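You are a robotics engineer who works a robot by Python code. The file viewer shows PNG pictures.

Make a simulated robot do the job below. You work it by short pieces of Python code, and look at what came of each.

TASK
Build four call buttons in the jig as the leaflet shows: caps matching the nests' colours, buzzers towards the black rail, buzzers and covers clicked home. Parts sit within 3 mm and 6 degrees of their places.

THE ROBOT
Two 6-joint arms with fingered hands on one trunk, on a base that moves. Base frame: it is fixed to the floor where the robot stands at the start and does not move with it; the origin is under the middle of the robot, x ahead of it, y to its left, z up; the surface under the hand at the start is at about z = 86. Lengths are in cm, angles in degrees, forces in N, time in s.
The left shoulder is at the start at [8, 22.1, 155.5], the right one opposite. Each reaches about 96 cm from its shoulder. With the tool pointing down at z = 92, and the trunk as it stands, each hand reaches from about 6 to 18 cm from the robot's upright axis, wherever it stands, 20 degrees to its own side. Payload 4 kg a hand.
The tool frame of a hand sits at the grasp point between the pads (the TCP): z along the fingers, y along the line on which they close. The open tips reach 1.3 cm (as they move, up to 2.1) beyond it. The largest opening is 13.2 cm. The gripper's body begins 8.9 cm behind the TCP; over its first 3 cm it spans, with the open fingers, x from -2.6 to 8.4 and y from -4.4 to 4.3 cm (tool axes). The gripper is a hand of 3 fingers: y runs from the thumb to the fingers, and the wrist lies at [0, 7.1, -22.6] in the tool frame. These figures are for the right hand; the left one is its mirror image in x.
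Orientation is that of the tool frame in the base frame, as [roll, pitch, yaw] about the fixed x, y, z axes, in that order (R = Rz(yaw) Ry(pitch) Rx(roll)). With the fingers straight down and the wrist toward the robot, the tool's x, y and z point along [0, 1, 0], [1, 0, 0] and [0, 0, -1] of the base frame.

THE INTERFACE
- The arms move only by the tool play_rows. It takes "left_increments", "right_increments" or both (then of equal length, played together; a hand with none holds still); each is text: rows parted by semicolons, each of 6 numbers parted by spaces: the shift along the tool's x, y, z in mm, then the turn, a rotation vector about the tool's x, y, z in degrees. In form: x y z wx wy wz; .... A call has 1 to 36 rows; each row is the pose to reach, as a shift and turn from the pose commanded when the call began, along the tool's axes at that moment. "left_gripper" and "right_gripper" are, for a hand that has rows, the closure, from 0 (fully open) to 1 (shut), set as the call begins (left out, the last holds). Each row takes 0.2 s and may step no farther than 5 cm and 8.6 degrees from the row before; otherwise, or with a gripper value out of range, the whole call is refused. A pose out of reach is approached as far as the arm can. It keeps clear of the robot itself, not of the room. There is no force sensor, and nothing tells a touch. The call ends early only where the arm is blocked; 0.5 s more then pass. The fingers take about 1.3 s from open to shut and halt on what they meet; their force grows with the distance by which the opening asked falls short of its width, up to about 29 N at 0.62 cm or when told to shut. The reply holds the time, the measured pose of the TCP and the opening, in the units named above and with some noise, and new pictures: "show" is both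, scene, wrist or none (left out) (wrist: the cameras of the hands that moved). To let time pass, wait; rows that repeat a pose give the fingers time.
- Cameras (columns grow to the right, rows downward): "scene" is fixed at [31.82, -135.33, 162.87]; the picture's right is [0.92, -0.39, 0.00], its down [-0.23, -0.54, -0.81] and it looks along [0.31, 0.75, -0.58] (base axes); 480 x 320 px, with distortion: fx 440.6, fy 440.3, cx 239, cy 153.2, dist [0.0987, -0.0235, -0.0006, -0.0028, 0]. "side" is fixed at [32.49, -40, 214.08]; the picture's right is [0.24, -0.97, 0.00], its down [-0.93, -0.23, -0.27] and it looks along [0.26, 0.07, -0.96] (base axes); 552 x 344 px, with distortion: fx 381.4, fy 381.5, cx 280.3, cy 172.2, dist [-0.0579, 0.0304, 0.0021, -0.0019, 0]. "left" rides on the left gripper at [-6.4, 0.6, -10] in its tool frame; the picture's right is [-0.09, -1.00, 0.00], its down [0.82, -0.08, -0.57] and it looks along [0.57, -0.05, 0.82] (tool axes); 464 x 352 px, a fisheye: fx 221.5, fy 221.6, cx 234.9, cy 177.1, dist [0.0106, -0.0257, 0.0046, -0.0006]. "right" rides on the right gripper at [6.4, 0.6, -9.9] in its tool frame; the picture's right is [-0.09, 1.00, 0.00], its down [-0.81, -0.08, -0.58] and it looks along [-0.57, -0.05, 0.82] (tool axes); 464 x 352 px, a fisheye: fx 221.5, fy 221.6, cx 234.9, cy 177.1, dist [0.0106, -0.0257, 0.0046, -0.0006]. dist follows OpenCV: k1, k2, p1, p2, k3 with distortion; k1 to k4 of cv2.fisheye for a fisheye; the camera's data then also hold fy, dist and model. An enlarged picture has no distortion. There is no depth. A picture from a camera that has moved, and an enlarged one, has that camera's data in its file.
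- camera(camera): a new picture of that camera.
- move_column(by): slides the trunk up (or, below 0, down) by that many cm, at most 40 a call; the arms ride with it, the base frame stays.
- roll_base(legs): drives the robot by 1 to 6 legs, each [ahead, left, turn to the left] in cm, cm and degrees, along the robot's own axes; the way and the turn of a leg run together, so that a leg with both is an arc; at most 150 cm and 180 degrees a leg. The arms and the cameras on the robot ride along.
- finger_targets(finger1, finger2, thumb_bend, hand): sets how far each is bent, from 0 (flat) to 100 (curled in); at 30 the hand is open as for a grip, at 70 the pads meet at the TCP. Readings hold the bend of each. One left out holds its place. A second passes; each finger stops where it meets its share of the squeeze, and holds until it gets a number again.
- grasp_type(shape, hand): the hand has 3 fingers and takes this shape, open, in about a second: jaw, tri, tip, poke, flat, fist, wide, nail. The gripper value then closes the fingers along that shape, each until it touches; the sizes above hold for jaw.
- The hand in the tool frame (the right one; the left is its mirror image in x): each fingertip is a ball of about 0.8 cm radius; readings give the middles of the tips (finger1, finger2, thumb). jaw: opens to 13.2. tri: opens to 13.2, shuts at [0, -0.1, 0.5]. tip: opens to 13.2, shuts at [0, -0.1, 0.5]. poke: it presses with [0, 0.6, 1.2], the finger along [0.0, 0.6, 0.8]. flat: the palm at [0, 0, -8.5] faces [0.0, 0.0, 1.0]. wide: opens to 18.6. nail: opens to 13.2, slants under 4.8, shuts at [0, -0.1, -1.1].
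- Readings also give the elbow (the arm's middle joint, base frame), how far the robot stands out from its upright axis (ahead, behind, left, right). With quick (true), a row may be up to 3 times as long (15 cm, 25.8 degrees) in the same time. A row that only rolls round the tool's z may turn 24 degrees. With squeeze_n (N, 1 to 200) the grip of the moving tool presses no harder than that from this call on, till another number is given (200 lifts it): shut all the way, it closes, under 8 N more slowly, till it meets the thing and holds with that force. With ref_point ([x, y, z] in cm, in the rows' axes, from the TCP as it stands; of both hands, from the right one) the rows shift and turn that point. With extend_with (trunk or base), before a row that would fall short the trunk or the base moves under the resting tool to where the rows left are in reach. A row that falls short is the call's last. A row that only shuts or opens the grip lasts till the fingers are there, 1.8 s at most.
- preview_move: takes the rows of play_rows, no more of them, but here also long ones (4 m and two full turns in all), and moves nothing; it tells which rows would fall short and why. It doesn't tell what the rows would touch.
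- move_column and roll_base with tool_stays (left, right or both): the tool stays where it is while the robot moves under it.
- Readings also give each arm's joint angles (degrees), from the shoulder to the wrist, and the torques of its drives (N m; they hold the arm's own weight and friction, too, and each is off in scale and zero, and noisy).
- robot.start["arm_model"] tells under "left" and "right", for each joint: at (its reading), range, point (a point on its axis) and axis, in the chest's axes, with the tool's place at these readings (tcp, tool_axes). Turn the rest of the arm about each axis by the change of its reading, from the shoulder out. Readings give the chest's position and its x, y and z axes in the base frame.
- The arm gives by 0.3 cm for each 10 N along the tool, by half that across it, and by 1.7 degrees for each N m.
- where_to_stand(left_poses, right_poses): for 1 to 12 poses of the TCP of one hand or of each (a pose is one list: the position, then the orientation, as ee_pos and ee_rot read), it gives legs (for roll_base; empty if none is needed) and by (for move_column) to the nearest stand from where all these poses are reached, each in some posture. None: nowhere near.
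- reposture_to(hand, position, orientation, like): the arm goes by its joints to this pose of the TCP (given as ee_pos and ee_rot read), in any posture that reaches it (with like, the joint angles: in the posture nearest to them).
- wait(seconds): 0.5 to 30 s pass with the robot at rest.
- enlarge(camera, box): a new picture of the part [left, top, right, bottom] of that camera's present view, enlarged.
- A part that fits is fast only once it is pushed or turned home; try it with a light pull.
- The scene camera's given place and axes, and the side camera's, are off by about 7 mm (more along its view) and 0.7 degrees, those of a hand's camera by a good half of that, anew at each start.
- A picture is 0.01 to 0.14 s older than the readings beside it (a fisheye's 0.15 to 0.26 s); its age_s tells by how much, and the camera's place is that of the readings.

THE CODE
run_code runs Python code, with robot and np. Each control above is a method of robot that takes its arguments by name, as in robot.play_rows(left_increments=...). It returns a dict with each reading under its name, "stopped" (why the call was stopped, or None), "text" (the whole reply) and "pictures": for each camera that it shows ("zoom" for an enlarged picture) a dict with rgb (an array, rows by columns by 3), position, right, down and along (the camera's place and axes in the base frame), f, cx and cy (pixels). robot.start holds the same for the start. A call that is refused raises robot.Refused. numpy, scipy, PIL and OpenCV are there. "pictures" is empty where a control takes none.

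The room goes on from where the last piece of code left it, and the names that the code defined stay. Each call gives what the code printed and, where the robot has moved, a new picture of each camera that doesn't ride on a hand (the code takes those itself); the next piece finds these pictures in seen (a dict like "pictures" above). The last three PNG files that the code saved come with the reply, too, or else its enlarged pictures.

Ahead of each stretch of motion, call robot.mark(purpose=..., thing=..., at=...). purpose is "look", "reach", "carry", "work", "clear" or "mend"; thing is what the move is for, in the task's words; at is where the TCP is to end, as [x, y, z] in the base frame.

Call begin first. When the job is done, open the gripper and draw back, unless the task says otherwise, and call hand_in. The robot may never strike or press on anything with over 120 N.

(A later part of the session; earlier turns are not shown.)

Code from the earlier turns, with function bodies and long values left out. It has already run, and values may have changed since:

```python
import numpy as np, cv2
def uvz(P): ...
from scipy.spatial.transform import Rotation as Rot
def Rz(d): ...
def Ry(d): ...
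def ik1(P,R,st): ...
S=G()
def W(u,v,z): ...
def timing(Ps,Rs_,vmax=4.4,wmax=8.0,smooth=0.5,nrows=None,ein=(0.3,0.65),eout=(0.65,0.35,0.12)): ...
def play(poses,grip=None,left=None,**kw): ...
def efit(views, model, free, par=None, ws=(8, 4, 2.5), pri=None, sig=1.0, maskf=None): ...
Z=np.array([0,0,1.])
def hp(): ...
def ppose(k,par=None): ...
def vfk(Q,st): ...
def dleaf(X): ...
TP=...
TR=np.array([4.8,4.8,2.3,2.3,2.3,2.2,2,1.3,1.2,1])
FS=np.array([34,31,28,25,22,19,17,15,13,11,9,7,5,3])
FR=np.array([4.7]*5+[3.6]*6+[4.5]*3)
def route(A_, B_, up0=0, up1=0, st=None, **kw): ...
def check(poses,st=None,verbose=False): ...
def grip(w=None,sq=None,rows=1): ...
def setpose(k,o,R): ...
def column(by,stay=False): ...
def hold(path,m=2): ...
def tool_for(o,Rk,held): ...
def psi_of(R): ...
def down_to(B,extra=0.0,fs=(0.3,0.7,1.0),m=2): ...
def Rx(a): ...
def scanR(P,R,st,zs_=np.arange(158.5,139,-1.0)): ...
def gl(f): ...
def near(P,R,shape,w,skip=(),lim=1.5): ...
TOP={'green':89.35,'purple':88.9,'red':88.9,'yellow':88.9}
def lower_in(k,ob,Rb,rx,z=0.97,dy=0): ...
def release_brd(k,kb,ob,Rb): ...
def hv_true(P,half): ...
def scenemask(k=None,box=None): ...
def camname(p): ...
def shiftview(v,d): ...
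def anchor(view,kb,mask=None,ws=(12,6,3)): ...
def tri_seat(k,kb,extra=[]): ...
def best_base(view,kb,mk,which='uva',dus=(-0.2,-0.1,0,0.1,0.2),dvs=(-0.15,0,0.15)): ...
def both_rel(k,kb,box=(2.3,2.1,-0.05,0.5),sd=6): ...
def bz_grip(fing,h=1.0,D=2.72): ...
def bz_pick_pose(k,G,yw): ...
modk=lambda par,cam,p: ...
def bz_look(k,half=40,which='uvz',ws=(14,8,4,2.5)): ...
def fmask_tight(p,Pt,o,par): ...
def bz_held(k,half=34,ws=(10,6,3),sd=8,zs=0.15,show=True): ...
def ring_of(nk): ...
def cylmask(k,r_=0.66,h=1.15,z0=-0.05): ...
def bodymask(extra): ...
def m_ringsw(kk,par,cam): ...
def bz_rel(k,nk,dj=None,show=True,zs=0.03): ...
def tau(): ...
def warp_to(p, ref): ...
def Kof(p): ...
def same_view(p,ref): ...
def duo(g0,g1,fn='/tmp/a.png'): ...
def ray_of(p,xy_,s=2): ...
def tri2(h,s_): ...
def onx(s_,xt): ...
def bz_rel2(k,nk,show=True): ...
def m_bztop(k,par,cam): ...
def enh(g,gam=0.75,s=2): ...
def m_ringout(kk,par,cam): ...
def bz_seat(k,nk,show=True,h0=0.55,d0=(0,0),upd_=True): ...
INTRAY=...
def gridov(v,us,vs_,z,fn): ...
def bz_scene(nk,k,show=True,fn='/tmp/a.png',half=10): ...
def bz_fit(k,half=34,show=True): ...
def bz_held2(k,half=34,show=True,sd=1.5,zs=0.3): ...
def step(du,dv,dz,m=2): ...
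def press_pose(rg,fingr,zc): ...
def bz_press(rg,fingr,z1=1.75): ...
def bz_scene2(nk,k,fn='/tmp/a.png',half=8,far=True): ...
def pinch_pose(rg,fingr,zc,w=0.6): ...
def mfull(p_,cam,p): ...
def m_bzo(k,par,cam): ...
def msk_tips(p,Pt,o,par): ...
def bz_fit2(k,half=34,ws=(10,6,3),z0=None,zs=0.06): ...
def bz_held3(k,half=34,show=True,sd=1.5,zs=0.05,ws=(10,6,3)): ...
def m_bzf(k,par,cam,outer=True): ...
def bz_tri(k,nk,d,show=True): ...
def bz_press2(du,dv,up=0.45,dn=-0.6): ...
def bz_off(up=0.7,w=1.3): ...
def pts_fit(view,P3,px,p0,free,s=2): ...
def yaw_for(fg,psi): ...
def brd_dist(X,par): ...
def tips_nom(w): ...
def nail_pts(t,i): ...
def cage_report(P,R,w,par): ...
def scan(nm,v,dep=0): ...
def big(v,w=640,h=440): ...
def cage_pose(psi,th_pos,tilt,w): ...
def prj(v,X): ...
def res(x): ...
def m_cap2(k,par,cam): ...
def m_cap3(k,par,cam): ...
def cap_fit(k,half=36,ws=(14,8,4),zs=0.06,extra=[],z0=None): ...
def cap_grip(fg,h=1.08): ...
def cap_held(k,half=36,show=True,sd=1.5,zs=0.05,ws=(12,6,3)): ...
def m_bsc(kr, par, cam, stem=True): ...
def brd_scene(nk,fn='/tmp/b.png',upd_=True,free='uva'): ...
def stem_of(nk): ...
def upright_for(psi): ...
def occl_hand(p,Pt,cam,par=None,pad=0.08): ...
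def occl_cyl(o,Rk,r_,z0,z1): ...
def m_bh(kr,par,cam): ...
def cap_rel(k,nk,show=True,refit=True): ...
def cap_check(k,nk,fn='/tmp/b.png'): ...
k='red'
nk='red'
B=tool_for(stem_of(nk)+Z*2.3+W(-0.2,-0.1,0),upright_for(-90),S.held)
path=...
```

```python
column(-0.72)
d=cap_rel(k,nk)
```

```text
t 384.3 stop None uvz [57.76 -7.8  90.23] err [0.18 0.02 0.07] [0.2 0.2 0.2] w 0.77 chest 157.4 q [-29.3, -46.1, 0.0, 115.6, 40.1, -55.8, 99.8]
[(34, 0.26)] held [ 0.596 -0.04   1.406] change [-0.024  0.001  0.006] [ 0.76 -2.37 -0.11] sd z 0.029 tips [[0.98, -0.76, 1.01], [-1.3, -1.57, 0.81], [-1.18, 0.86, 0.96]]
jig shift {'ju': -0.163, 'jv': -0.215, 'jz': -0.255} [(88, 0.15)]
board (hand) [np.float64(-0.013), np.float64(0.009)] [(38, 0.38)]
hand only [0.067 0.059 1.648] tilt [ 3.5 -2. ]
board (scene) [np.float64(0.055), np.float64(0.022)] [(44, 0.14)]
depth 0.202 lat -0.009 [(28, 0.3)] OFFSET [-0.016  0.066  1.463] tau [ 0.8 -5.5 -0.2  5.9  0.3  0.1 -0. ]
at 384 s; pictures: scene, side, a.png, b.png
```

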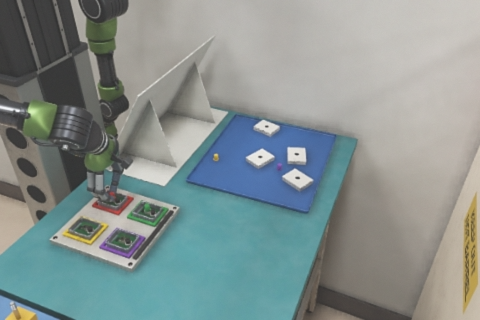

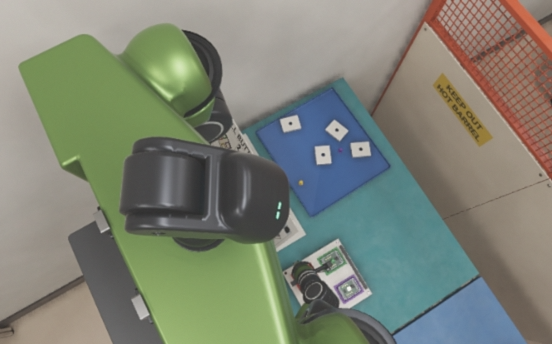

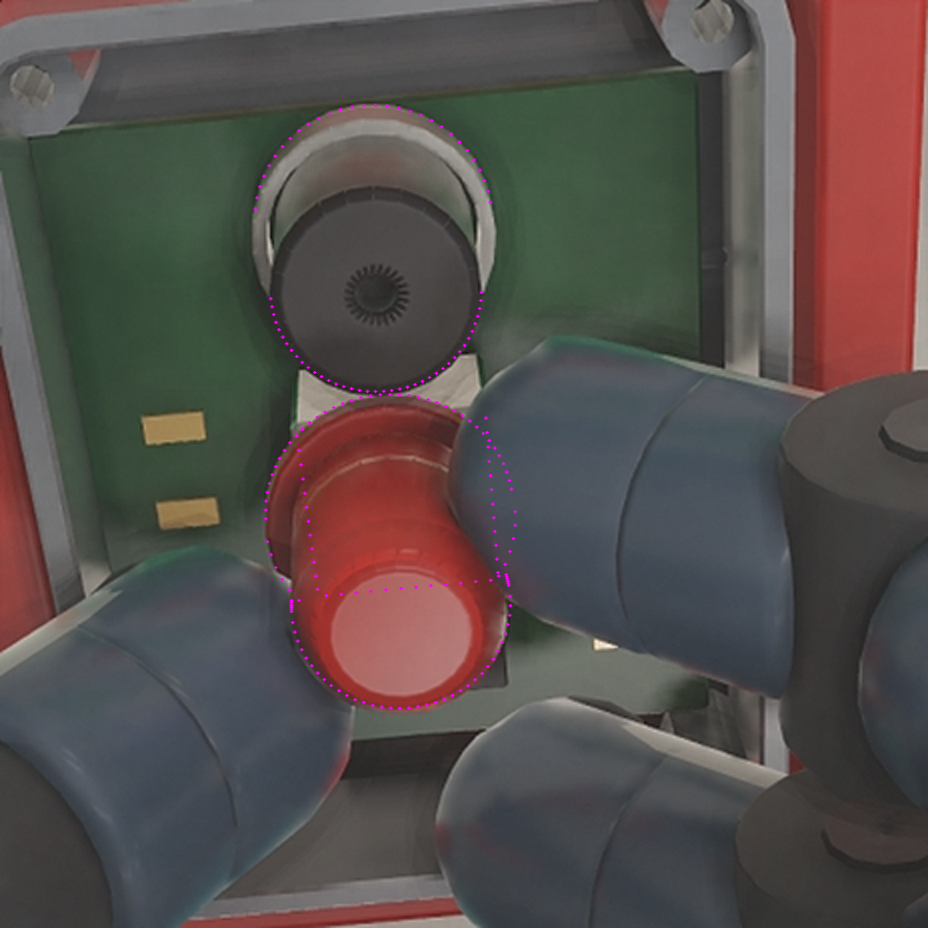

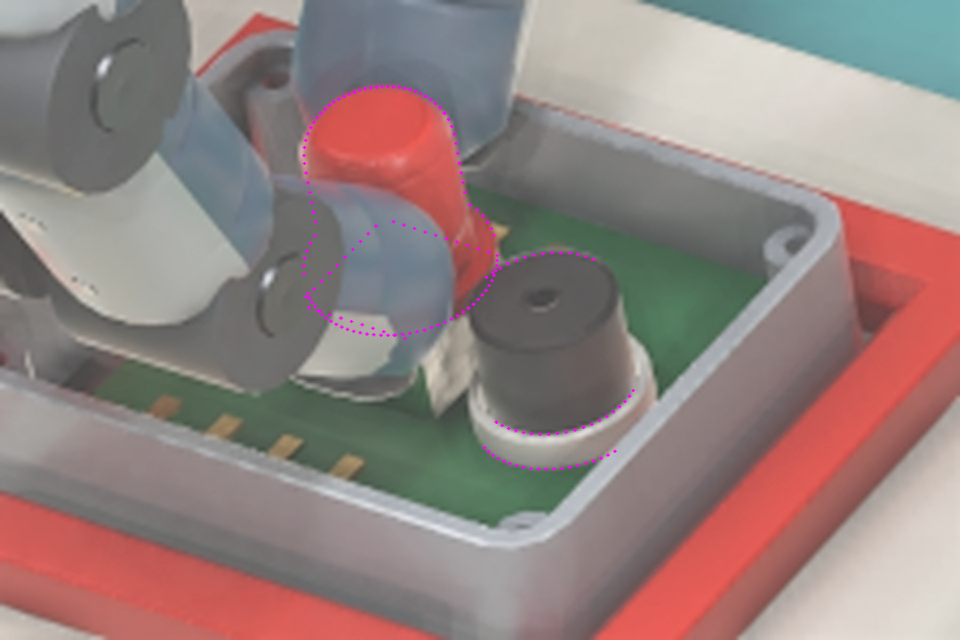

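```python
G2=cap_grip(2);print(G2[0],G2[1].round(3))
print('      ',' '.join('%4d'%z for z in np.arange(158.5,139,-1.0)))
for kk in ('yellow','purple'):
  for psi in (-90,-65,-40,-15,10,35,60,90,115):
    Bk=bz_pick_pose(kk,G2,yaw_for(2,psi));print(kk[0],'%4d'%psi,scanR(*Bk,S.st),near(*Bk,'jaw',1.4,skip=(kk,)))
for nk_ in ('yellow','purple'):
  for psi in (45,60,75,90,115):
    R_=Rz(yaw_for(2,psi)-45.7);B_=tool_for(stem_of(nk_)+Z*1.45,R_,G2);print('N',nk_[0],'%3d'%psi,scanR(*B_,S.st))
```

```text
[-0.58074671 -0.03916414  1.53411792] [[ 0.897  0.441 -0.018]
 [ 0.441 -0.897  0.036]
 [ 0.    -0.04  -0.999]]
        158  157  156  155  154  153  152  151  150  149  148  147  146  145  144  143  142  141  140  139
y  -90  1.0  0.9  0.9  0.9  1.0  1.1  1.3  1.4  1.6  1.8  2.1  2.3  2.5  2.7  2.9  3.1  3.3  3.5  3.7  3.9 {}
y  -65  2.0  1.8  1.7  1.7  1.7  1.8  2.0  2.2  2.3  2.4  2.5  2.7  2.8  3.0  3.1  3.3  3.5  3.7  3.9  4.1 {}
y  -40  1.4  1.1  0.9  0.8  0.8  0.8  0.9  1.1  1.3  1.6  1.8  2.0  2.3  2.5  2.8  3.1  3.3  3.6  3.9  4.1 {}
y  -15  1.7  1.2  0.9  0.6  0.4  0.4  0.4  0.5  0.8  1.1  1.4  1.6  1.9  2.1  2.4    j    j    j    j    j {}
y   10  1.9  1.2  0.5  0.0 -0.4 -0.6 -0.7    j    j    j    j    j    j    j    j    j    j    j    j    j {}
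y   35  2.0  1.1  0.3    j    j    j    j    j    j    j    j    j    j    j    j    j    j    j    j    j {}
y   60  1.4  0.6    j    j    j    j    j    j    j    j    j    j    j    j    j    j    j    j    j    j {}
y   90 -0.1 -0.9 -1.6    j    j    j    j    j    j    j    j    j    j    j    j    j    j    j    j    j {}
y  115 -1.1 -1.8 -2.6 -3.3 -3.9 -4.4 -4.7 -4.4    j    j    j    j    j    j    j    j    j    j    j    j {}
p  -90  9.9  9.4  8.3  7.4  6.7  6.1  5.7  5.1  4.6  4.2  3.9  3.6  3.5  3.5  3.6  3.8  4.1  4.3  4.6  4.9 {'cov2': 0.78, 'cov4': 0.67}
p  -65    r    r  9.9  9.9  9.1  8.0  7.1  6.5  5.9  5.2  4.6  4.2  3.9  3.7  3.6  3.6  3.7  4.0  4.3  4.6 {'cov2': 1.3, 'cov4': 0.47}
p  -40    r    r    r    r    r  9.9  9.9  9.1  8.0  7.1  6.5  5.7  5.1  4.6  4.2  4.0  3.9  3.9  4.0  4.3 {'cov3': 1.34, 'cov4': 0.69}
p  -15    r    r    r    r    r    r    r    r    r  9.9  8.9  7.8  7.1  6.3  5.6  5.0  4.6  4.4    j    j {'cov2': 1.01, 'cov3': 1.08, 'cov4': 0.95}
p   10    r    r    r    r    r    r    r    r    r    r    r  9.9  8.9  7.8    j    j    j    j    j    j {'cov2': 0.25, 'cov3': 1.16, 'cov4': 1.1}
p   35    r    r    r    r    r    r    r    r    r    r    r    r  9.9    j    j    j    j    j    j    j {'cov2': 0.27}
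p   60    r    r    r    r    r    r    r    r    r    r    r  9.7  7.5    j    j    j    j    j    j    j {'cov2': 0.89, 'cov3': 1.35}
p   90    r    r    r    r    r    r    r    r  9.5  7.0  5.4  4.2  3.4  2.8    j    j    j    j    j    j {'cov2': 0.69, 'cov3': 0.62}
p  115    r    r    r    r    r  8.9  6.6  4.9  3.6  2.6  1.8  1.2  0.6 -0.1 -0.6 -0.9 -1.0 -0.9 -0.6 -0.2 {'cov2': 1.32, 'cov3': 0.41}
N y  45  9.9  9.9  9.9  9.9  9.9    j    j    j    j    j    j    j    j    j    j    j    j    j    j    j
N y  60  9.4  9.4  9.4  9.4  9.4  9.4  9.4  9.4    j    j    j    j    j    j    j    j    j    j    j    j
N y  75  9.2  9.2  9.2  9.2  9.2  9.2  9.2  9.2  9.2  9.2  9.2    j    j    j    j    j    j    j    j    j
N y  90  9.5  9.5  9.5  9.5  9.5  9.5  9.5  9.5  9.5  9.5  9.5  9.5  9.5  9.5  9.5  9.5    j    j    j    j
N y 115  9.9  9.9  9.9  9.9  9.9  9.9  9.9  9.9  9.9  9.9  9.9  9.9  9.9  9.9  9.9  9.9  9.9    j    j    j
N p  45  9.9  9.9    j    j    j    j    j    j    j    j    j    j    j    j    j    j    j    j    j    j
N p  60  9.9  9.9  9.9  9.9  9.9  9.9    j    j    j    j    j    j    j    j    j    j    j    j    j    j
N p  75  9.9  9.9  9.9  9.9  9.9  9.9  9.9  9.9  9.9  9.9  9.9  9.9    j    j    j    j    j    j    j    j
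N p  90  9.8  9.8  9.8  9.8  9.8  9.8  9.8  9.8  9.8  9.8  9.8  9.8  9.8  9.8  9.8  9.8  9.8  9.8  9.8    j
N p 115  9.9  9.9  9.9  9.9  9.9  9.9  9.9  9.9  9.9  9.9  9.9  9.9  9.9  9.9  9.9  9.9  9.9  9.9  9.9  9.9
at 384 s; pictures: none, as the robot has not moved
```

```python
def tilt_grip(fg,h,t):
    # rotate the hand about the pinch line by t (positive lifts the idle finger)
    G=cap_grip(fg,h);c=G[0]+G[1]@np.array([0,0,h]);best=None
    ax=G[1][:,0]
    for s in (1,-1):
        Rr=Rot.from_rotvec(ax*np.radians(t)*s).as_matrix();Gn=(c+Rr@(G[0]-c),Rr@G[1])
        idle=np.array([-1.2 if fg==1 else 1.2,0.9,0.53]);z=(Gn[1].T@(idle-Gn[0]))[2]
        if best is None or z>best[0]:best=(z,Gn)
    return best[1]
for t in (0,10,18):
    Gt=tilt_grip(1,1.12,t);print('tilt',t,[ (Gt[1].T@(np.array(x)-Gt[0])).round(2) for x in ([1.2,1.26,.53],[-1.2,.9,.54],[0,-1.24,.35])])
    for psi in (-90,-65,-40,-15,10,35,60):
        Bk=bz_pick_pose('yellow',Gt,yaw_for(1,psi));print('y %4d'%psi,scanR(*Bk,S.st,np.arange(158.5,150,-1.0)))
    for psi in (-115,-90,-65):
        Bk=bz_pick_pose('purple',Gt,yaw_for(1,psi));print('p %4d'%psi,scanR(*Bk,S.st,np.arange(158.5,150,-1.0)),near(*Bk,'jaw',1.4,skip=('purple',)))
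    for nk_ in ('yellow','purple'):
      for psi in (35,45,60,75,90):
        R_=Rz(yaw_for(1,psi)-45.7);B_=tool_for(stem_of(nk_)+Z*1.45,R_,Gt);print('N',nk_[0],'%3d'%psi,scanR(*B_,S.st,np.arange(158.5,150,-1.0)))
```

```text
tilt 0 [array([0.02, 1.4 , 1.1 ]), array([2.01, 0.02, 1.04]), array([-0.01, -1.38,  1.17])]
y  -90 -0.1 -0.1 -0.1 -0.0  0.1  0.2  0.4  0.6  0.7
y  -65  1.3  1.2  1.2  1.2  1.2  1.4  1.5  1.7  1.9
y  -40  1.8  1.7  1.5  1.5  1.5  1.6  1.7  1.9  2.0
y  -15  1.4  1.1  0.8  0.7  0.6  0.6  0.7  0.9  1.1
y   10  1.8  1.3  0.8  0.5  0.2  0.1  0.2    j    j
y   35  2.0  1.2  0.5    j    j    j    j    j    j
y   60  2.0  1.1    j    j    j    j    j    j    j
p -115  6.6  5.8  5.1  4.6  4.1  3.8  3.6  3.5  3.6 {'cov2': 0.94, 'cov3': 1.22}
p  -90  8.4  7.5  6.7  6.1  5.5  5.1  4.8  4.6  4.2 {}
p  -65  9.9  9.9  9.0  8.0  7.2  6.5  6.0  5.4  4.8 {'cov3': 1.24, 'cov4': 1.18}
N y  35  9.9  9.9  9.9  9.9    j    j    j    j    j
N y  45  9.9  9.9  9.9  9.9  9.9  9.9    j    j    j
N y  60  9.9  9.9  9.9  9.9  9.9  9.9  9.9  9.9  9.9
N y  75  9.6  9.6  9.6  9.6  9.6  9.6  9.6  9.6  9.6
N y  90  9.2  9.2  9.2  9.2  9.2  9.2  9.2  9.2  9.2
N p  35    j    j    j    j    j    j    j    j    j
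N p  45  9.9  9.9    j    j    j    j    j    j    j
N p  60  9.9  9.9  9.9  9.9  9.9  9.9    j    j    j
N p  75  9.9  9.9  9.9  9.9  9.9  9.9  9.9  9.9  9.9
N p  90  9.9  9.9  9.9  9.9  9.9  9.9  9.9  9.9  9.9
tilt 10 [array([0.02, 1.38, 1.34]), array([2.01, 0.03, 1.04]), array([-0.01, -1.37,  0.93])]
y  -90 -1.5 -1.8 -2.0 -2.1 -1.9 -1.8 -1.6 -1.4 -1.2
y  -65 -0.8 -1.0 -1.1 -1.1 -1.1 -0.9 -0.7 -0.5 -0.4
y  -40 -0.0 -0.2 -0.4 -0.4 -0.4 -0.2 -0.1  0.2  0.4
y  -15  0.8  0.6  0.4  0.3  0.3  0.4  0.6  0.8  1.0
y   10  0.6  0.3  0.1 -0.0 -0.1 -0.0  0.1  0.3  0.4
y   35  0.4 -0.0 -0.4 -0.6 -0.7 -0.7    j    j    j
y   60  0.5 -0.1 -0.5 -0.9    j    j    j    j    j
p -115  8.5  7.2  6.0  5.0  4.2  3.5  3.0  2.6  2.4 {'cov2': 0.66, 'cov3': 1.22}
p  -90  8.3  7.1  6.1  5.2  4.5  3.9  3.4  3.1  3.0 {'cov3': 1.46}
p  -65  9.1  7.9  6.8  5.9  5.2  4.6  4.1  3.8  3.4 {'cov3': 0.86}
N y  35    s    s    s    s    s    s    s    s    s
N y  45    s    s    s    s    s    s    s    s    s
N y  60  9.9  9.9  9.9  9.9  9.9  9.9  9.9  9.9  9.9
N y  75  9.9  9.9  9.9  9.9  9.9  9.9  9.9  9.9  9.9
N y  90  9.9  9.9  9.9  9.9  9.9  9.9  9.9  9.9  9.9
N p  35  9.9  9.9  9.9  9.9  9.9    j    j    j    j
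N p  45  9.9  9.9  9.9  9.9  9.9  9.9  9.9    j    j
N p  60  9.9  9.9  9.9  9.9  9.9  9.9  9.9  9.9  9.9
N p  75  9.9  9.9  9.9  9.9  9.9  9.9  9.9  9.9  9.9
N p  90  9.9  9.9  9.9  9.9  9.9  9.9  9.9  9.9  9.9
tilt 18 [array([0.02, 1.33, 1.53]), array([2.01, 0.04, 1.04]), array([-0.01, -1.33,  0.74])]
y  -90 -1.8 -2.3 -2.8 -3.2 -3.1 -2.9 -2.8 -2.7 -2.5
y  -65 -2.0 -2.5 -2.9 -3.1 -2.9 -2.7 -2.5 -2.3 -2.1
y  -40 -1.7 -1.9 -2.1 -2.1 -1.9 -1.7 -1.5 -1.3 -1.1
y  -15 -0.8 -1.0 -1.0 -1.1 -1.0 -0.8 -0.6 -0.4 -0.2
y   10  0.2 -0.0 -0.1 -0.1 -0.1  0.0  0.2  0.4  0.6
y   35  1.0  0.8  0.7  0.6  0.6  0.7  0.9  1.1  1.3
y   60  0.8  0.5  0.3  0.1  0.1  0.1  0.2    j    j
p -115    r  9.9  9.0  7.2  5.8  4.7  3.7  2.8  2.1 {'cov2': 0.39, 'cov3': 1.21}
p  -90  9.4  7.8  6.4  5.2  4.2  3.4  2.7  2.2  1.9 {'cov2': 1.49, 'cov3': 1.15}
p  -65  7.8  6.6  5.6  4.7  3.9  3.3  2.8  2.5  2.3 {'cov3': 0.45}
N y  35    s    s    s    s    s    s    s    s    s
N y  45    s    s    s    s    s    s    s    s    s
N y  60    s    s    s    s    s    s    s    s    s
N y  75    s    s    s    s    s    s    s    s    s
N y  90    s    s    s    s    s    s    s    s    s
N p  35    s    s    s    s    s    s    s    s    s
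N p  45    s    s    s    s    s    s    s    s    s
N p  60  9.9  9.9    s    s    s    s    s    s    s
N p  75  9.9  9.9  9.9  9.9  9.9  9.9  9.9  9.9  9.9
N p  90  9.9  9.9  9.9  9.9  9.9  9.9  9.9  9.9  9.9
at 384 s; pictures: none, as the robot has not moved
```

```python
def tilt_grip(fg,h,t,r=0):
    # t about the pinch line (positive lifts the idle finger), r about the axis across it
    G=cap_grip(fg,h);c=G[0]+G[1]@np.array([0,0,h]);Rn=G[1]@Ry(t)@Rx(r)
    return Rn@np.array([0,0,-h])+c,Rn
for t in (8,14,20):
    Gt=tilt_grip(1,1.12,t);print('tilt',t,[ (Gt[1].T@(np.array(x)-Gt[0])).round(2) for x in ([1.2,1.26,.53],[-1.2,.9,.54],[0,-1.24,.35])])
    tp=np.array([[1.2,1.5,.53],[-1.2,1.5,.54],[0,-1.55,.38]]);print('  nails',[round(((nail_pts(tp[i],i)-Gt[0])@Gt[1])[:,2].min(),2) for i in range(3)])
    for psi in (-90,-65,-40,-15,10,35,60):
        Bk=bz_pick_pose('yellow',Gt,yaw_for(1,psi));print('y %4d'%psi,scanR(*Bk,S.st,np.arange(158.5,150,-1.0)))
    for psi in (-115,-90,-65):
        Bk=bz_pick_pose('purple',Gt,yaw_for(1,psi));print('p %4d'%psi,scanR(*Bk,S.st,np.arange(158.5,150,-1.0)),near(*Bk,'jaw',1.4,skip=('purple',)))
    for nk_ in ('yellow','purple'):
      for psi in (35,45,60,75,90):
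        R_=Rz(yaw_for(1,psi)-45.7);B_=tool_for(stem_of(nk_)+Z*1.45,R_,Gt);print('N',nk_[0],'%3d'%psi,scanR(*B_,S.st,np.arange(158.5,150,-1.0)))
```

```text
tilt 8 [array([0.02, 1.4 , 1.1 ]), array([2.  , 0.02, 1.32]), array([-0.02, -1.38,  1.17])]
  nails [np.float64(0.06), np.float64(0.31), np.float64(0.05)]
y  -90  1.0  0.9  0.8  0.8  0.8  0.9  1.1  1.2  1.5
y  -65  1.2  1.0  0.8  0.7  0.7  0.8  0.9  1.1  1.2
y  -40  1.0  0.6  0.3  0.1 -0.0 -0.0  0.1  0.2  0.5
y  -15  1.2  0.7  0.3 -0.1 -0.3 -0.4 -0.3 -0.2  0.0
y   10  1.3  0.5 -0.1 -0.7 -1.1 -1.4 -1.5    j    j
y   35  1.1  0.2 -0.6    j    j    j    j    j    j
y   60  0.3 -0.4 -1.2    j    j    j    j    j    j
p -115  9.6  8.4  7.4  6.5  5.8  5.3  4.9  4.6  4.0 {'cov2': 0.83, 'cov3': 1.25}
p  -90    r  9.9  9.8  8.6  7.5  6.7  6.0  5.5  4.9 {}
p  -65    r    r    r  9.9  9.9  8.9  7.7  6.8  6.2 {'cov3': 1.24, 'cov4': 1.19}
N y  35  9.9  9.9  9.9  9.9  9.9  9.9  9.9  9.9    j
N y  45  9.9  9.9  9.9  9.9  9.9  9.9  9.9  9.9  9.9
N y  60  9.9  9.9  9.9  9.9  9.9  9.9  9.9  9.9  9.9
N y  75  9.9  9.9  9.9  9.9  9.9  9.9  9.9  9.9  9.9
N y  90  9.9  9.9  9.9  9.9  9.9  9.9  9.9  9.9  9.9
N p  35  9.9  9.9  9.9  9.9    j    j    j    j    j
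N p  45  9.9  9.9  9.9  9.9  9.9  9.9    j    j    j
N p  60  9.9  9.9  9.9  9.9  9.9  9.9  9.9  9.9  9.9
N p  75  9.9  9.9  9.9  9.9  9.9  9.9  9.9  9.9  9.9
N p  90  9.9  9.9  9.9  9.9  9.9  9.9  9.9  9.9  9.9
tilt 14 [array([0.02, 1.4 , 1.11]), array([1.97, 0.02, 1.52]), array([-0.02, -1.38,  1.17])]
  nails [np.float64(0.06), np.float64(0.53), np.float64(-0.0)]
y  -90  1.3  1.1  0.9  0.8  0.8  0.9  1.0  1.2  1.4
y  -65  1.1  0.7  0.4  0.2  0.1  0.1  0.2  0.4  0.6
y  -40  1.5  0.9  0.4  0.0 -0.2 -0.3 -0.3 -0.2  0.0
y  -15  1.5  0.7  0.0 -0.6 -1.1 -1.4 -1.5 -1.4 -1.1
y   10  1.3  0.4 -0.4 -1.2 -1.8 -2.3    j    j    j
y   35  0.4 -0.3 -1.1 -1.9    j    j    j    j    j
y   60 -0.6 -1.4 -2.2    j    j    j    j    j    j
p -115    r  9.9  9.9  8.7  7.7  6.8  6.2  5.7  5.0 {'cov2': 0.73, 'cov3': 1.33}
p  -90    r    r    r  9.9  9.9  9.3  8.1  7.1  6.4 {'cov2': 1.4}
p  -65    r    r    r    r    r    r  9.9  9.9  8.7 {'cov3': 1.24, 'cov4': 1.18}
N y  35  9.9  9.9  9.9  9.9  9.9  9.9  9.9  9.9  9.9
N y  45  9.9  9.9  9.9  9.9  9.9  9.9  9.9  9.9  9.9
N y  60  9.9  9.9  9.9  9.9  9.9  9.9  9.9  9.9  9.9
N y  75  9.9  9.9  9.9  9.9  9.9  9.9  9.9  9.9  9.9
N y  90  9.9  9.9  9.9  9.9  9.9  9.9  9.9  9.9  9.9
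N p  35  9.9  9.9  9.9  9.9  9.9  9.9    j    j    j
N p  45  9.9  9.9  9.9  9.9  9.9  9.9  9.9  9.9  9.9
N p  60  9.9  9.9  9.9  9.9  9.9  9.9  9.9  9.9  9.9
N p  75  9.9  9.9  9.9  9.9  9.9  9.9  9.9  9.9  9.9
N p  90  9.9  9.9  9.9  9.9  9.9  9.9  9.9  9.9  9.9
tilt 20 [array([0.02, 1.4 , 1.11]), array([1.92, 0.02, 1.73]), array([-0.02, -1.38,  1.16])]
  nails [np.float64(0.06), np.float64(0.75), np.float64(-0.05)]
y  -90  1.7  1.3  1.1  0.9  0.8  0.8  0.9  1.1  1.3
y  -65  2.1  1.5  1.0  0.6  0.3  0.2  0.2  0.3  0.5
y  -40  2.4  1.5  0.8  0.2 -0.3 -0.6 -0.8 -0.8 -0.6
y  -15  2.1  1.4  0.6 -0.2 -0.8 -1.4 -1.8 -1.9 -1.8
y   10  1.4  0.6 -0.3 -1.1 -1.9 -2.5    j    j    j
y   35 -0.1 -0.9 -1.6 -2.3    j    j    j    j    j
y   60 -1.1 -1.8 -2.5 -3.2    j    j    j    j    j
p -115    r    r    r  9.9  9.9  9.3  8.2  7.3  6.7 {'cov2': 0.62, 'cov3': 1.44}
p  -90    r    r    r    r    r    r    r  9.9  9.7 {'cov2': 1.24}
p  -65    r    r    r    r    r    r    r    r    r {'cov3': 1.24, 'cov4': 1.17}
N y  35  9.2  9.2  9.2  9.2  9.2  9.2  9.2  9.2  9.2
N y  45  9.8  9.8  9.8  9.8  9.8  9.8  9.8  9.8  9.8
N y  60  9.9  9.9  9.9  9.9  9.9  9.9  9.9  9.9  9.9
N y  75  9.9  9.9  9.9  9.9  9.9  9.9  9.9  9.9  9.9
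N y  90  9.9  9.9  9.9  9.9  9.9  9.9  9.9  9.9  9.9
N p  35  9.3  9.3  9.3  9.3  9.3  9.3  9.3  9.3    j
N p  45  9.3  9.3  9.3  9.3  9.3  9.3  9.3  9.3  9.3
N p  60  9.8  9.8  9.8  9.8  9.8  9.8  9.8  9.8  9.8
N p  75  9.9  9.9  9.9  9.9  9.9  9.9  9.9  9.9  9.9
N p  90  9.9  9.9  9.9  9.9  9.9  9.9  9.9  9.9  9.9
at 384 s; pictures: none, as the robot has not moved
```

```python
print(FS,FR,TP,TR)
def detail(P,R,st):
    q=ik1(P,R,st)[0];P_,R_,Sh,E,Wr,f=vfk(q[None],st)
    X=np.concatenate([E[:,None],(E*.75+Sh*.25)[:,None],Wr[:,None]-f[:,None]*FS[None,:,None],Wr[:,None],P_[:,None]+np.einsum('nij,kj->nki',R_,TP)],1);rad=np.r_[6.5,6,FR,6.8,TR]
    d=(dleaf(X)-rad)[0];print(d.round(1),'E',uvz(E[0]).round(1),'Wr',uvz(Wr[0]).round(1),q.round(0))
st=(*S.st[:3],158.4)
for t in (0,6,12):
  for r in (-5,0,5):
    Gt=tilt_grip(2,1.1,t,r);row=[]
    for psi in (-90,-65,-40,-15,10,35,60):
        Bk=bz_pick_pose('yellow',Gt,yaw_for(2,psi));row.append(scanR(*Bk,S.st,[158.4]))
    print(t,r,row)
for psi in (-65,10,35):
    detail(*bz_pick_pose('yellow',G2,yaw_for(2,psi)),st)
```

```text
[34 31 28 25 22 19 17 15 13 11  9  7  5  3] [4.7 4.7 4.7 4.7 4.7 3.6 3.6 3.6 3.6 3.6 3.6 4.5 4.5 4.5] [[  0.    2.6 -17.2]
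 [  0.    0.  -12.5]
 [  7.4   0.6 -11. ]
 [  4.    0.3 -11. ]
 [  0.    4.5  -7. ]
 [  0.    5.   -3. ]
 [  0.    4.    0. ]
 [  0.   -4.5  -7. ]
 [  0.   -5.   -3. ]
 [  0.   -4.    0. ]] [4.8 4.8 2.3 2.3 2.3 2.2 2.  1.3 1.2 1. ]
0 -5 [' 1.1', ' 2.4', ' 2.2', ' 2.4', ' 2.9', ' 3.4', ' 3.1']
0 0 [' 1.0', ' 2.0', ' 1.4', ' 1.6', ' 1.8', ' 1.9', ' 1.4']
0 5 [' 1.0', ' 1.0', ' 0.8', ' 1.0', ' 1.0', ' 0.7', '-0.0']
6 -5 ['-0.5', ' 1.2', ' 2.4', ' 1.8', ' 2.2', ' 2.5', ' 2.8']
6 0 ['-0.5', ' 0.7', ' 1.5', ' 1.0', ' 1.1', ' 1.3', ' 1.2']
6 5 ['-0.3', ' 0.5', ' 0.5', ' 0.2', ' 0.1', ' 0.1', '-0.0']
12 -5 ['-2.0', '-0.0', ' 1.6', ' 2.3', ' 1.8', ' 2.2', ' 2.6']
12 0 ['-1.8', '-0.6', ' 0.7', ' 1.5', ' 1.0', ' 1.1', ' 1.3']
12 5 ['-1.5', '-0.8', '-0.1', ' 0.6', ' 0.4', ' 0.2', ' 0.2']
[11.3 18.9 12.1  9.3  6.6  4.1  2.   2.   2.   2.7  3.8  5.   6.2  6.6
  7.8  9.   8.6 10.   7.4 16.  12.9 10.   9.1  7.9  7.3  5.9  5.6] E [ 56.8 -11.  121.5] Wr [ 77.1  14.7 110.8] [-52.   6.   0.  73.  38. -65. 105.]
[ 7.2 16.9  6.7  4.4  2.6  1.8  2.3  4.3  5.1  6.1  7.   8.1  9.1  9.3
 10.4 11.6 11.  10.1  6.3  7.7  8.  11.5 11.   9.4  4.   2.5  2.8] E [ 61.3  -3.9 124.2] Wr [ 79.5  22.  110.8] [ -55.   19.    0.   54.   26. -102.   44.]
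[ 6.9 16.7  6.2  4.   2.4  1.9  2.2  4.   4.6  5.4  6.2  7.1  8.1  8.2
  9.2 10.2  9.6  9.4  6.   4.5  6.2 10.6  9.9  8.5  4.5  3.1  3.2] E [ 61.3  -2.2 124.9] Wr [ 78.   24.3 110.8] [ -58.   21.    0.   51.   14. -108.   23.]
at 384 s; pictures: none, as the robot has not moved
```

```python
robot.mark(purpose='clear',thing='red cap',at=[float(x) for x in S.cmd['right'][0]+Z*1.1])
grip(w=1.4,rows=2)
column(158.45-S.r['chest position'][2]);S.st=(*S.st[:3],S.r['chest position'][2]);TOP['red']=90.5
k='yellow';nk='yellow';psi=45
G=tilt_grip(2,1.12,0,-4.5);print([ (G[1].T@(np.array(x)-G[0])).round(2) for x in ([1.2,0.9,.53],[-1.2,1.26,.54],[0,-1.24,.35])])
tp=np.array([[1.2,1.5,.53],[-1.2,1.5,.54],[0,-1.55,.38]]);print('  nails',[round(((nail_pts(tp[i],i)-G[0])@G[1])[:,2].min(),2) for i in range(3)])
Bk=bz_pick_pose(k,G,yaw_for(2,psi));H=(Bk[0]+Z*1.8,Bk[1])
path=timing(*route(S.cmd['right'],H,2.0,0.8,zmin=91.0,wtilt=0.2),vmax=4.2,wmax=7.8,ein=(0.25,0.6),eout=(0.7,0.4,0.15))
check(path,verbose=True);check([Bk]);print([round(psi_of(R)) for P,R in path])
cap_check('red','red')
```

```text
t 385.3 stop None uvz [57.74 -7.81 90.18] err [0.16 0.03 0.02] [0.2 0.2 0.2] w 1.44 chest 157.41 q [-29.3, -46.0, 0.0, 115.4, 40.1, -55.7, 99.7]
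tips [[1.2, 1.5, 0.46], [-1.22, 1.41, 0.48], [-0.03, -1.54, 0.42]]
t 386.3 stop None uvz [57.88 -7.71 91.33] err [0.33 0.   0.13] [0.2 0.2 0.2] w 1.5 chest 158.36 q [-29.1, -46.1, 0.0, 115.5, 40.1, -55.9, 99.5]
[array([ 2.01, -0.01,  1.04]), array([ 0.02, -1.39,  0.98]), array([-0.01,  1.37,  1.28])]
  nails [np.float64(-0.02), np.float64(-0.07), np.float64(0.29)]
0 [58.1 -7.7 92.1] [-26. -47. 117.  40. -59.  97.] c6.3 w50.1 s10.1 low89.7 tilt2
1 [59.7 -6.8 93.3] [-25. -44. 119.  40. -65.  95.] c5.6 w49.2 s9.8 low90.9 tilt2
2 [62.  -5.4 93.6] [-24. -39. 117.  40. -73.  91.] c4.8 w48.0 s9.5 low91.2 tilt1
3 [63.9 -4.1 93.6] [-24. -35. 116.  40. -80.  87.] c4.5 w46.9 s9.6 low91.2 tilt1
4 [65.5 -2.8 93.5] [-25. -30. 113.  40. -85.  83.] c4.5 w45.9 s9.7 low91.1 tilt1
5 [67.1 -1.4 93.5] [-27. -26. 110.  40. -91.  79.] c4.7 w44.1 s9.3 low91.0 tilt0
6 [68.5  0.2 93.4] [-29. -21. 107.  39. -95.  76.] c5.2 w41.8 s9.3 low91.0 tilt1
7 [70.   2.  93.5] [ -31.  -17.  104.   39. -100.   72.] c4.8 w39.3 s9.7 low91.0 tilt1
8 [71.5  4.1 93.6] [ -33.  -12.  100.   38. -103.   68.] c4.5 w36.7 s10.4 low91.1 tilt2
9 [73.1  6.5 93.8] [ -35.   -7.   96.   37. -106.   63.] c4.8 w34.1 s11.4 low91.3 tilt3
10 [74.6  8.9 94.1] [ -37.   -2.   92.   36. -109.   59.] c5.8 w31.4 s12.6 low91.6 tilt4
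11 [75.9 11.5 94.3] [ -40.    2.   87.   35. -111.   53.] c6.4 w28.7 s13.7 low91.8 tilt5
12 [76.9 13.9 94.5] [ -42.    7.   82.   32. -113.   48.] c5.4 w26.3 s14.2 low91.9 tilt6
13 [77.5 16.1 94.4] [ -44.   11.   77.   30. -114.   42.] c4.9 w24.1 s14.6 low91.8 tilt6
14 [77.5 17.9 94.1] [ -47.   14.   72.   26. -114.   36.] c4.4 w22.4 s14.9 low91.5 tilt6
15 [77.1 19.2 93.5] [ -49.   17.   67.   23. -115.   30.] c4.0 w21.2 s15.1 low90.9 tilt5
16 [76.2 20.  92.7] [ -52.   19.   62.   19. -115.   24.] c3.7 w20.1 s15.1 low90.2 tilt4
17 [74.9 20.4 91.8] [ -54.   21.   58.   15. -116.   19.] c3.4 w18.2 s15.0 low89.3 tilt2
18 [73.9 20.4 91. ] [ -56.   22.   54.   12. -116.   16.] c3.2 w17.1 s14.9 low88.6 tilt2
19 [73.3 20.4 90.2] [ -57.   23.   51.   11. -115.   14.] c3.1 w16.5 s14.9 low87.8 tilt2
20 [73.1 20.3 89.8] [ -58.   23.   50.   10. -114.   13.] c3.0 w16.3 s14.9 low87.4 tilt2
21 rows; leaflet 3.0 wall 16.3 self 9.3 jmargin -0.7 J4min 50 low 87.4 tilt 6 dq 8
1 rows; leaflet 3.3 wall 16.3 self 15.1 jmargin 5.3 J4min 43 low 85.6 tilt 2 dq 0
[-89, -85, -77, -70, -62, -55, -47, -39, -32, -24, -17, -9, -2, 6, 14, 21, 29, 36, 41, 44, 45]
board [np.float64(0.052), np.float64(0.023)] [(47, 0.16)]
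cap bottom 1.432 [(42, 0.66)]
at 386 s; pictures: scene, side, b.png
```

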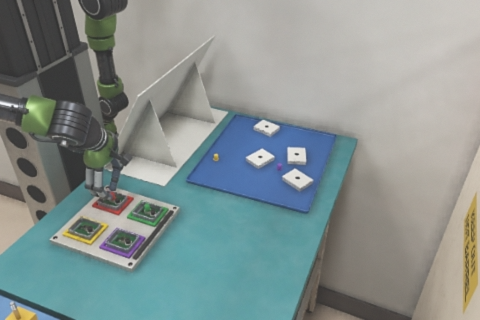

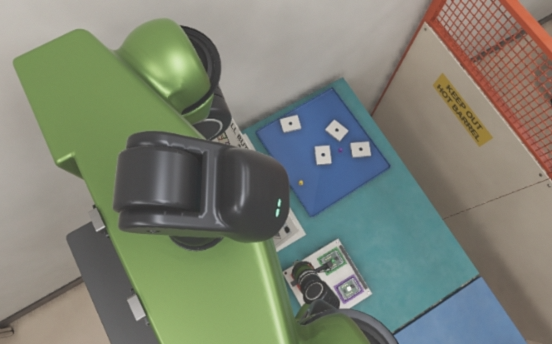

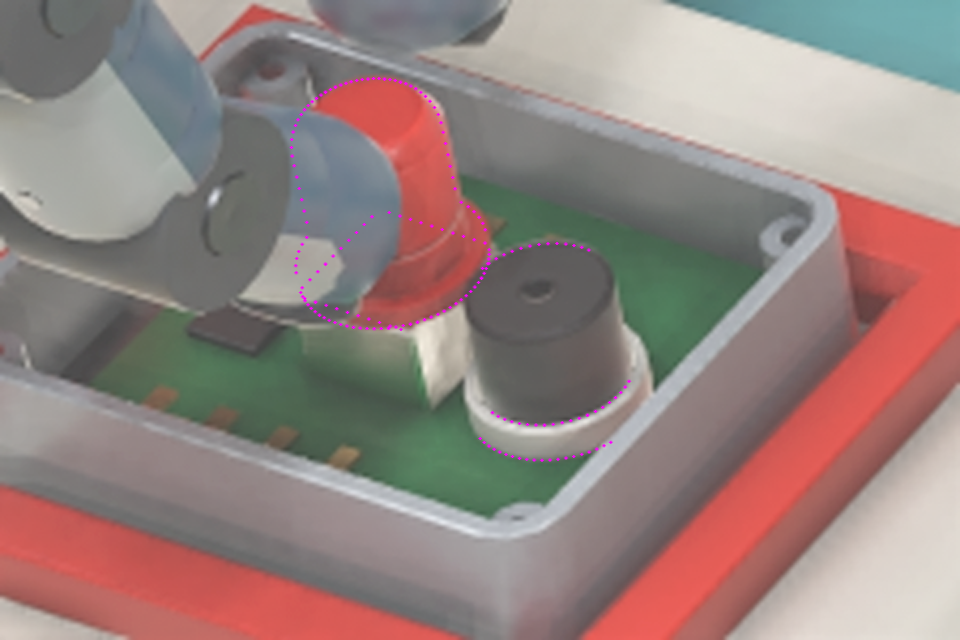

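```python
psi=25;G=tilt_grip(2,1.1,0,-2.8)
Bk=bz_pick_pose(k,G,yaw_for(2,psi));H=(Bk[0]+Z*1.8+W(-0.15,-0.15,0),Bk[1])
path=timing(*route(S.cmd['right'],H,2.0,0.8,zmin=91.0,wtilt=0.2),vmax=4.2,wmax=7.8,ein=(0.25,0.6),eout=(0.7,0.4,0.15))
Q=check(path,verbose=True);check([Bk]);print([round(psi_of(R)) for P,R in path]);print(uvz(ppose(k)[0]))
```

```text
0 [58.1 -7.7 92.1] [-26. -47. 117.  40. -59.  97.] c6.3 w50.1 s10.1 low89.7 tilt2
1 [59.8 -6.6 93.4] [-25. -44. 119.  40. -65.  95.] c5.5 w49.1 s9.8 low90.9 tilt1
2 [62.5 -5.  93.6] [-24. -38. 117.  40. -73.  91.] c4.7 w47.6 s9.6 low91.1 tilt1
3 [64.6 -3.6 93.5] [-25. -33. 115.  40. -80.  88.] c4.4 w46.4 s9.8 low91.1 tilt1
4 [66.5 -2.  93.5] [-26. -28. 112.  40. -86.  84.] c4.6 w45.1 s9.6 low91.0 tilt0
5 [68.3 -0.3 93.4] [-28. -23. 109.  39. -91.  81.] c5.1 w42.8 s9.4 low91.0 tilt0
6 [70.   1.8 93.5] [-31. -18. 105.  39. -96.  78.] c4.8 w40.0 s9.6 low91.1 tilt0
7 [71.6  4.1 93.7] [-33. -13. 101.  39. -99.  74.] c4.4 w37.0 s10.3 low91.3 tilt1
8 [73.   6.8 94. ] [ -36.   -8.   97.   38. -103.   71.] c4.8 w33.8 s11.3 low91.5 tilt1
9 [74.3  9.7 94.3] [ -39.   -2.   92.   37. -106.   66.] c5.8 w30.5 s12.5 low91.8 tilt2
10 [75.2 12.6 94.4] [ -42.    2.   87.   36. -108.   62.] c5.8 w27.4 s13.6 low92.0 tilt3
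11 [75.7 15.2 94.3] [ -45.    7.   82.   34. -109.   57.] c4.5 w24.6 s14.1 low91.8 tilt3
12 [75.7 17.3 93.9] [ -47.   11.   76.   32. -111.   51.] c3.8 w22.3 s14.4 low91.4 tilt3
13 [75.3 18.9 93.1] [ -50.   14.   70.   29. -111.   45.] c3.3 w20.6 s14.6 low90.6 tilt3
14 [74.5 19.8 92.1] [ -52.   17.   65.   25. -112.   39.] c2.8 w19.6 s14.7 low89.6 tilt2
15 [73.8 20.2 91.1] [ -54.   18.   60.   23. -112.   35.] c2.5 w19.3 s14.7 low88.7 tilt0
16 [73.3 20.3 90.2] [ -55.   20.   57.   21. -111.   33.] c2.4 w18.8 s14.7 low87.8 tilt0
17 [73.1 20.3 89.8] [ -56.   20.   55.   21. -111.   31.] c2.4 w18.6 s14.8 low87.4 tilt0
18 rows; leaflet 2.4 wall 18.6 self 9.4 jmargin 3.2 J4min 55 low 87.4 tilt 3 dq 8
1 rows; leaflet 2.6 wall 18.4 self 15.0 jmargin 8.6 J4min 49 low 85.6 tilt 0 dq 0
[-89, -85, -77, -70, -62, -54, -46, -39, -31, -23, -15, -8, 0, 8, 16, 21, 24, 25]
[73.5066772  19.91643613 86.45      ]
at 386 s; pictures: none, as the robot has not moved
```

```python
robot.mark(purpose='reach',thing='yellow cap',at=[float(x) for x in Bk[0]])
play(hold(path,3))
cap_fit(k,ws=(40,24,14,8,4));print(G[0],tau())
```

```text
t 391.2 stop None uvz [73.31 20.58 89.78] err [ 0.34  0.05 -0.03] [ 0.1 -0.1 -0.2] w 1.51 chest 158.41 q [-55.6, 20.7, 0.0, 54.7, 20.8, -110.2, 31.6]
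[73.359 19.362 86.225] z0 86.38 [(63, 0.7)] tips [[0.59, 2.67, 3.12], [1.54, 0.44, 3.09], [-1.64, 0.27, 3.17]] in tool [-0.97 -0.15  3.58]
[-0.60410072  0.00834149  1.55496073] [ 0.  13.6 -0.3  6.1  0.3 -0.5  0.1]
at 391 s; pictures: scene, side, a.png
```

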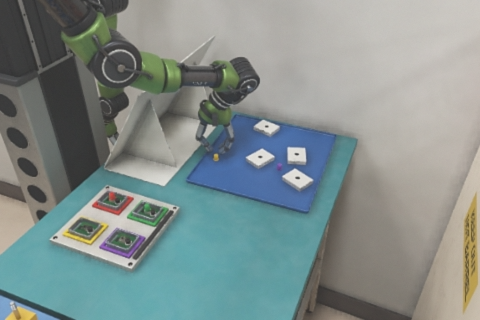

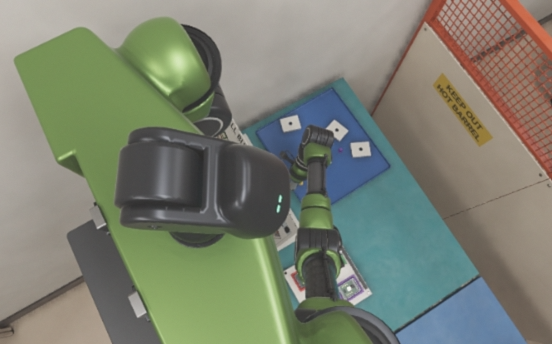

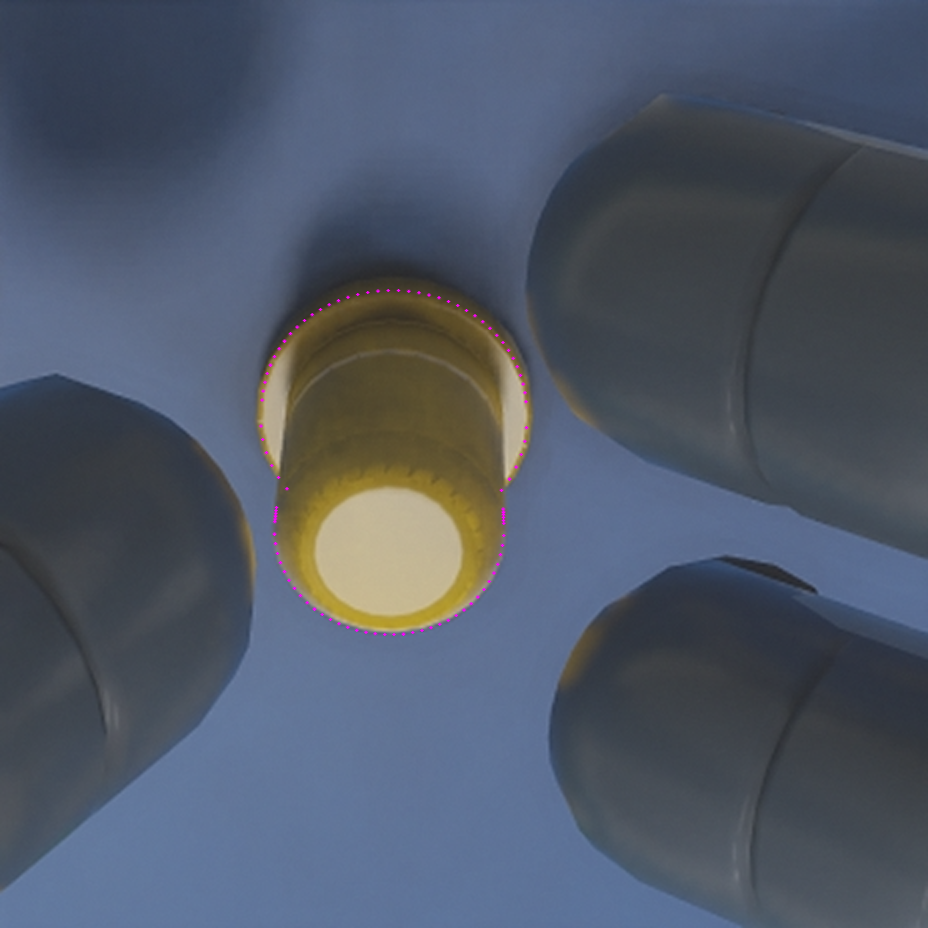

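```python
cap_fit(k,ws=(12,8,4),zs=0.02,z0=86.44);print(G[0],uvz(hp()[0]),uvz(S.cmd['right'][0]))
```

```text
[73.328 19.44  86.425] z0 86.44 [(48, 0.58)] tips [[0.63, 2.59, 2.91], [1.57, 0.36, 2.89], [-1.61, 0.19, 2.97]] in tool [-0.88 -0.15  3.38]
[-0.60410072  0.00834149  1.55496073] [73.23721283 20.54137105 89.89979573] [73.10526252 20.30935884 89.80722051]
at 391 s; pictures: a.png
```

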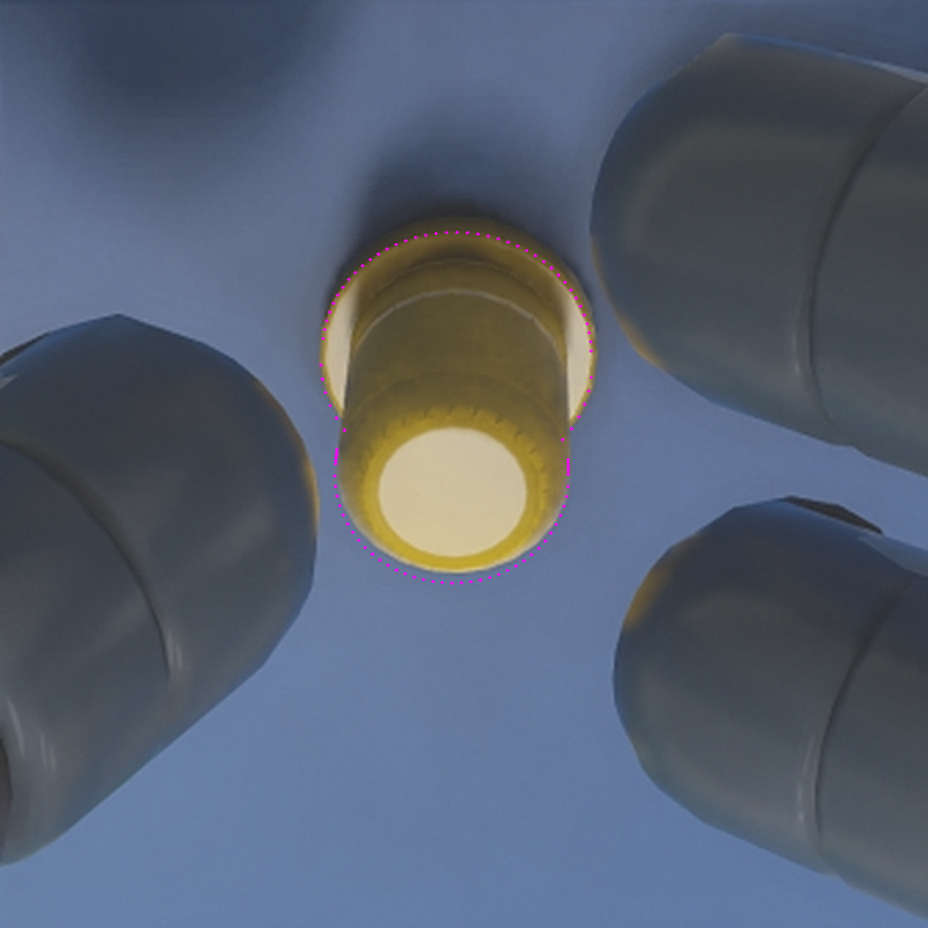

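```python
o,Rk=ppose(k);setpose(k,o+hp()[1][:,0]*np.array([1,1,0])*0.085,Rk)
cap_fit(k,ws=(4,3),zs=0.03,z0=86.44)
Bk=bz_pick_pose(k,G,yaw_for(2,psi));print(uvz(Bk[0]))
if efit.info[0][1]<0.45:
    down_to(Bk,extra=0.03,fs=(0.2,0.45,0.8,1.0),m=3)
    a=cap_fit(k,ws=(14,8,4));print(tau())
```

```text
[73.328 19.489 86.414] z0 86.44 [(60, 0.33)] tips [[0.62, 2.54, 2.93], [1.57, 0.31, 2.9], [-1.61, 0.14, 2.98]] in tool [-0.84 -0.13  3.39]
[73.07629143 20.03145481 87.97139083]
t 392.6 stop None uvz [73.38 20.24 87.96] err [ 0.36 -0.07  0.02] [-0.1 -0.1 -0.2] w 1.51 chest 158.41 q [-55.3, 21.8, 0.0, 49.7, 20.1, -106.6, 29.9]
[73.341 19.591 86.422] z0 86.48 [(27, 0.4)] tips [[0.59, 2.16, 1.05], [1.53, -0.07, 1.03], [-1.65, -0.24, 1.11]] in tool [-0.51  0.06  1.52]
[ 0.4 13.5 -0.4  6.3  0.2 -0.4  0. ]
at 393 s; pictures: scene, side, a.png
```

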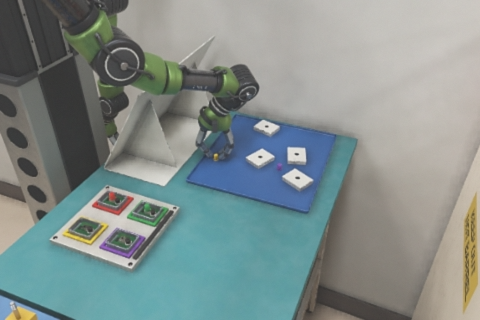

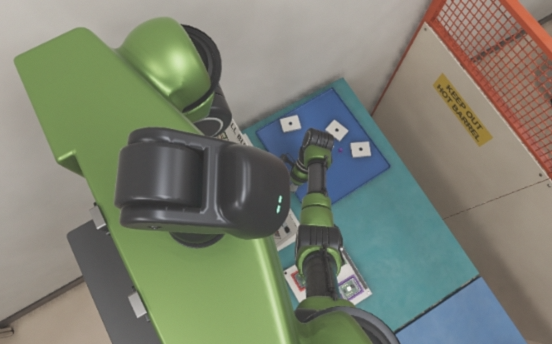

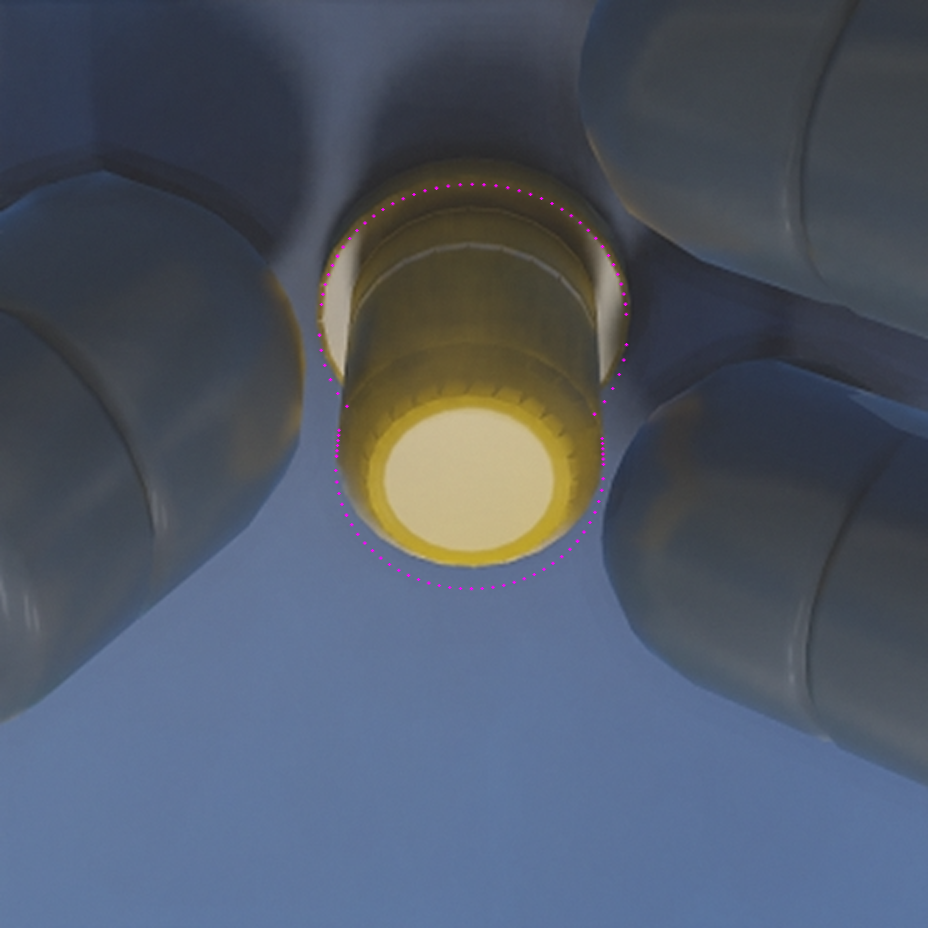

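```python
def cap_shift(k,dx,dy=0):
    o,Rk=ppose(k);R=hp()[1];setpose(k,o+(R[:,0]*dx+R[:,1]*dy)*np.array([1,1,0]),Rk)
cap_shift(k,0.15)
cap_fit(k,ws=(5,3),zs=0.04,z0=86.44);print(G[0])
```

```text
[73.309 19.689 86.388] z0 86.44 [(47, 0.36)] tips [[0.62, 2.06, 1.09], [1.56, -0.17, 1.06], [-1.62, -0.33, 1.14]] in tool [-0.41  0.08  1.55]
[-0.60410072  0.00834149  1.55496073]
at 393 s; pictures: a.png
```

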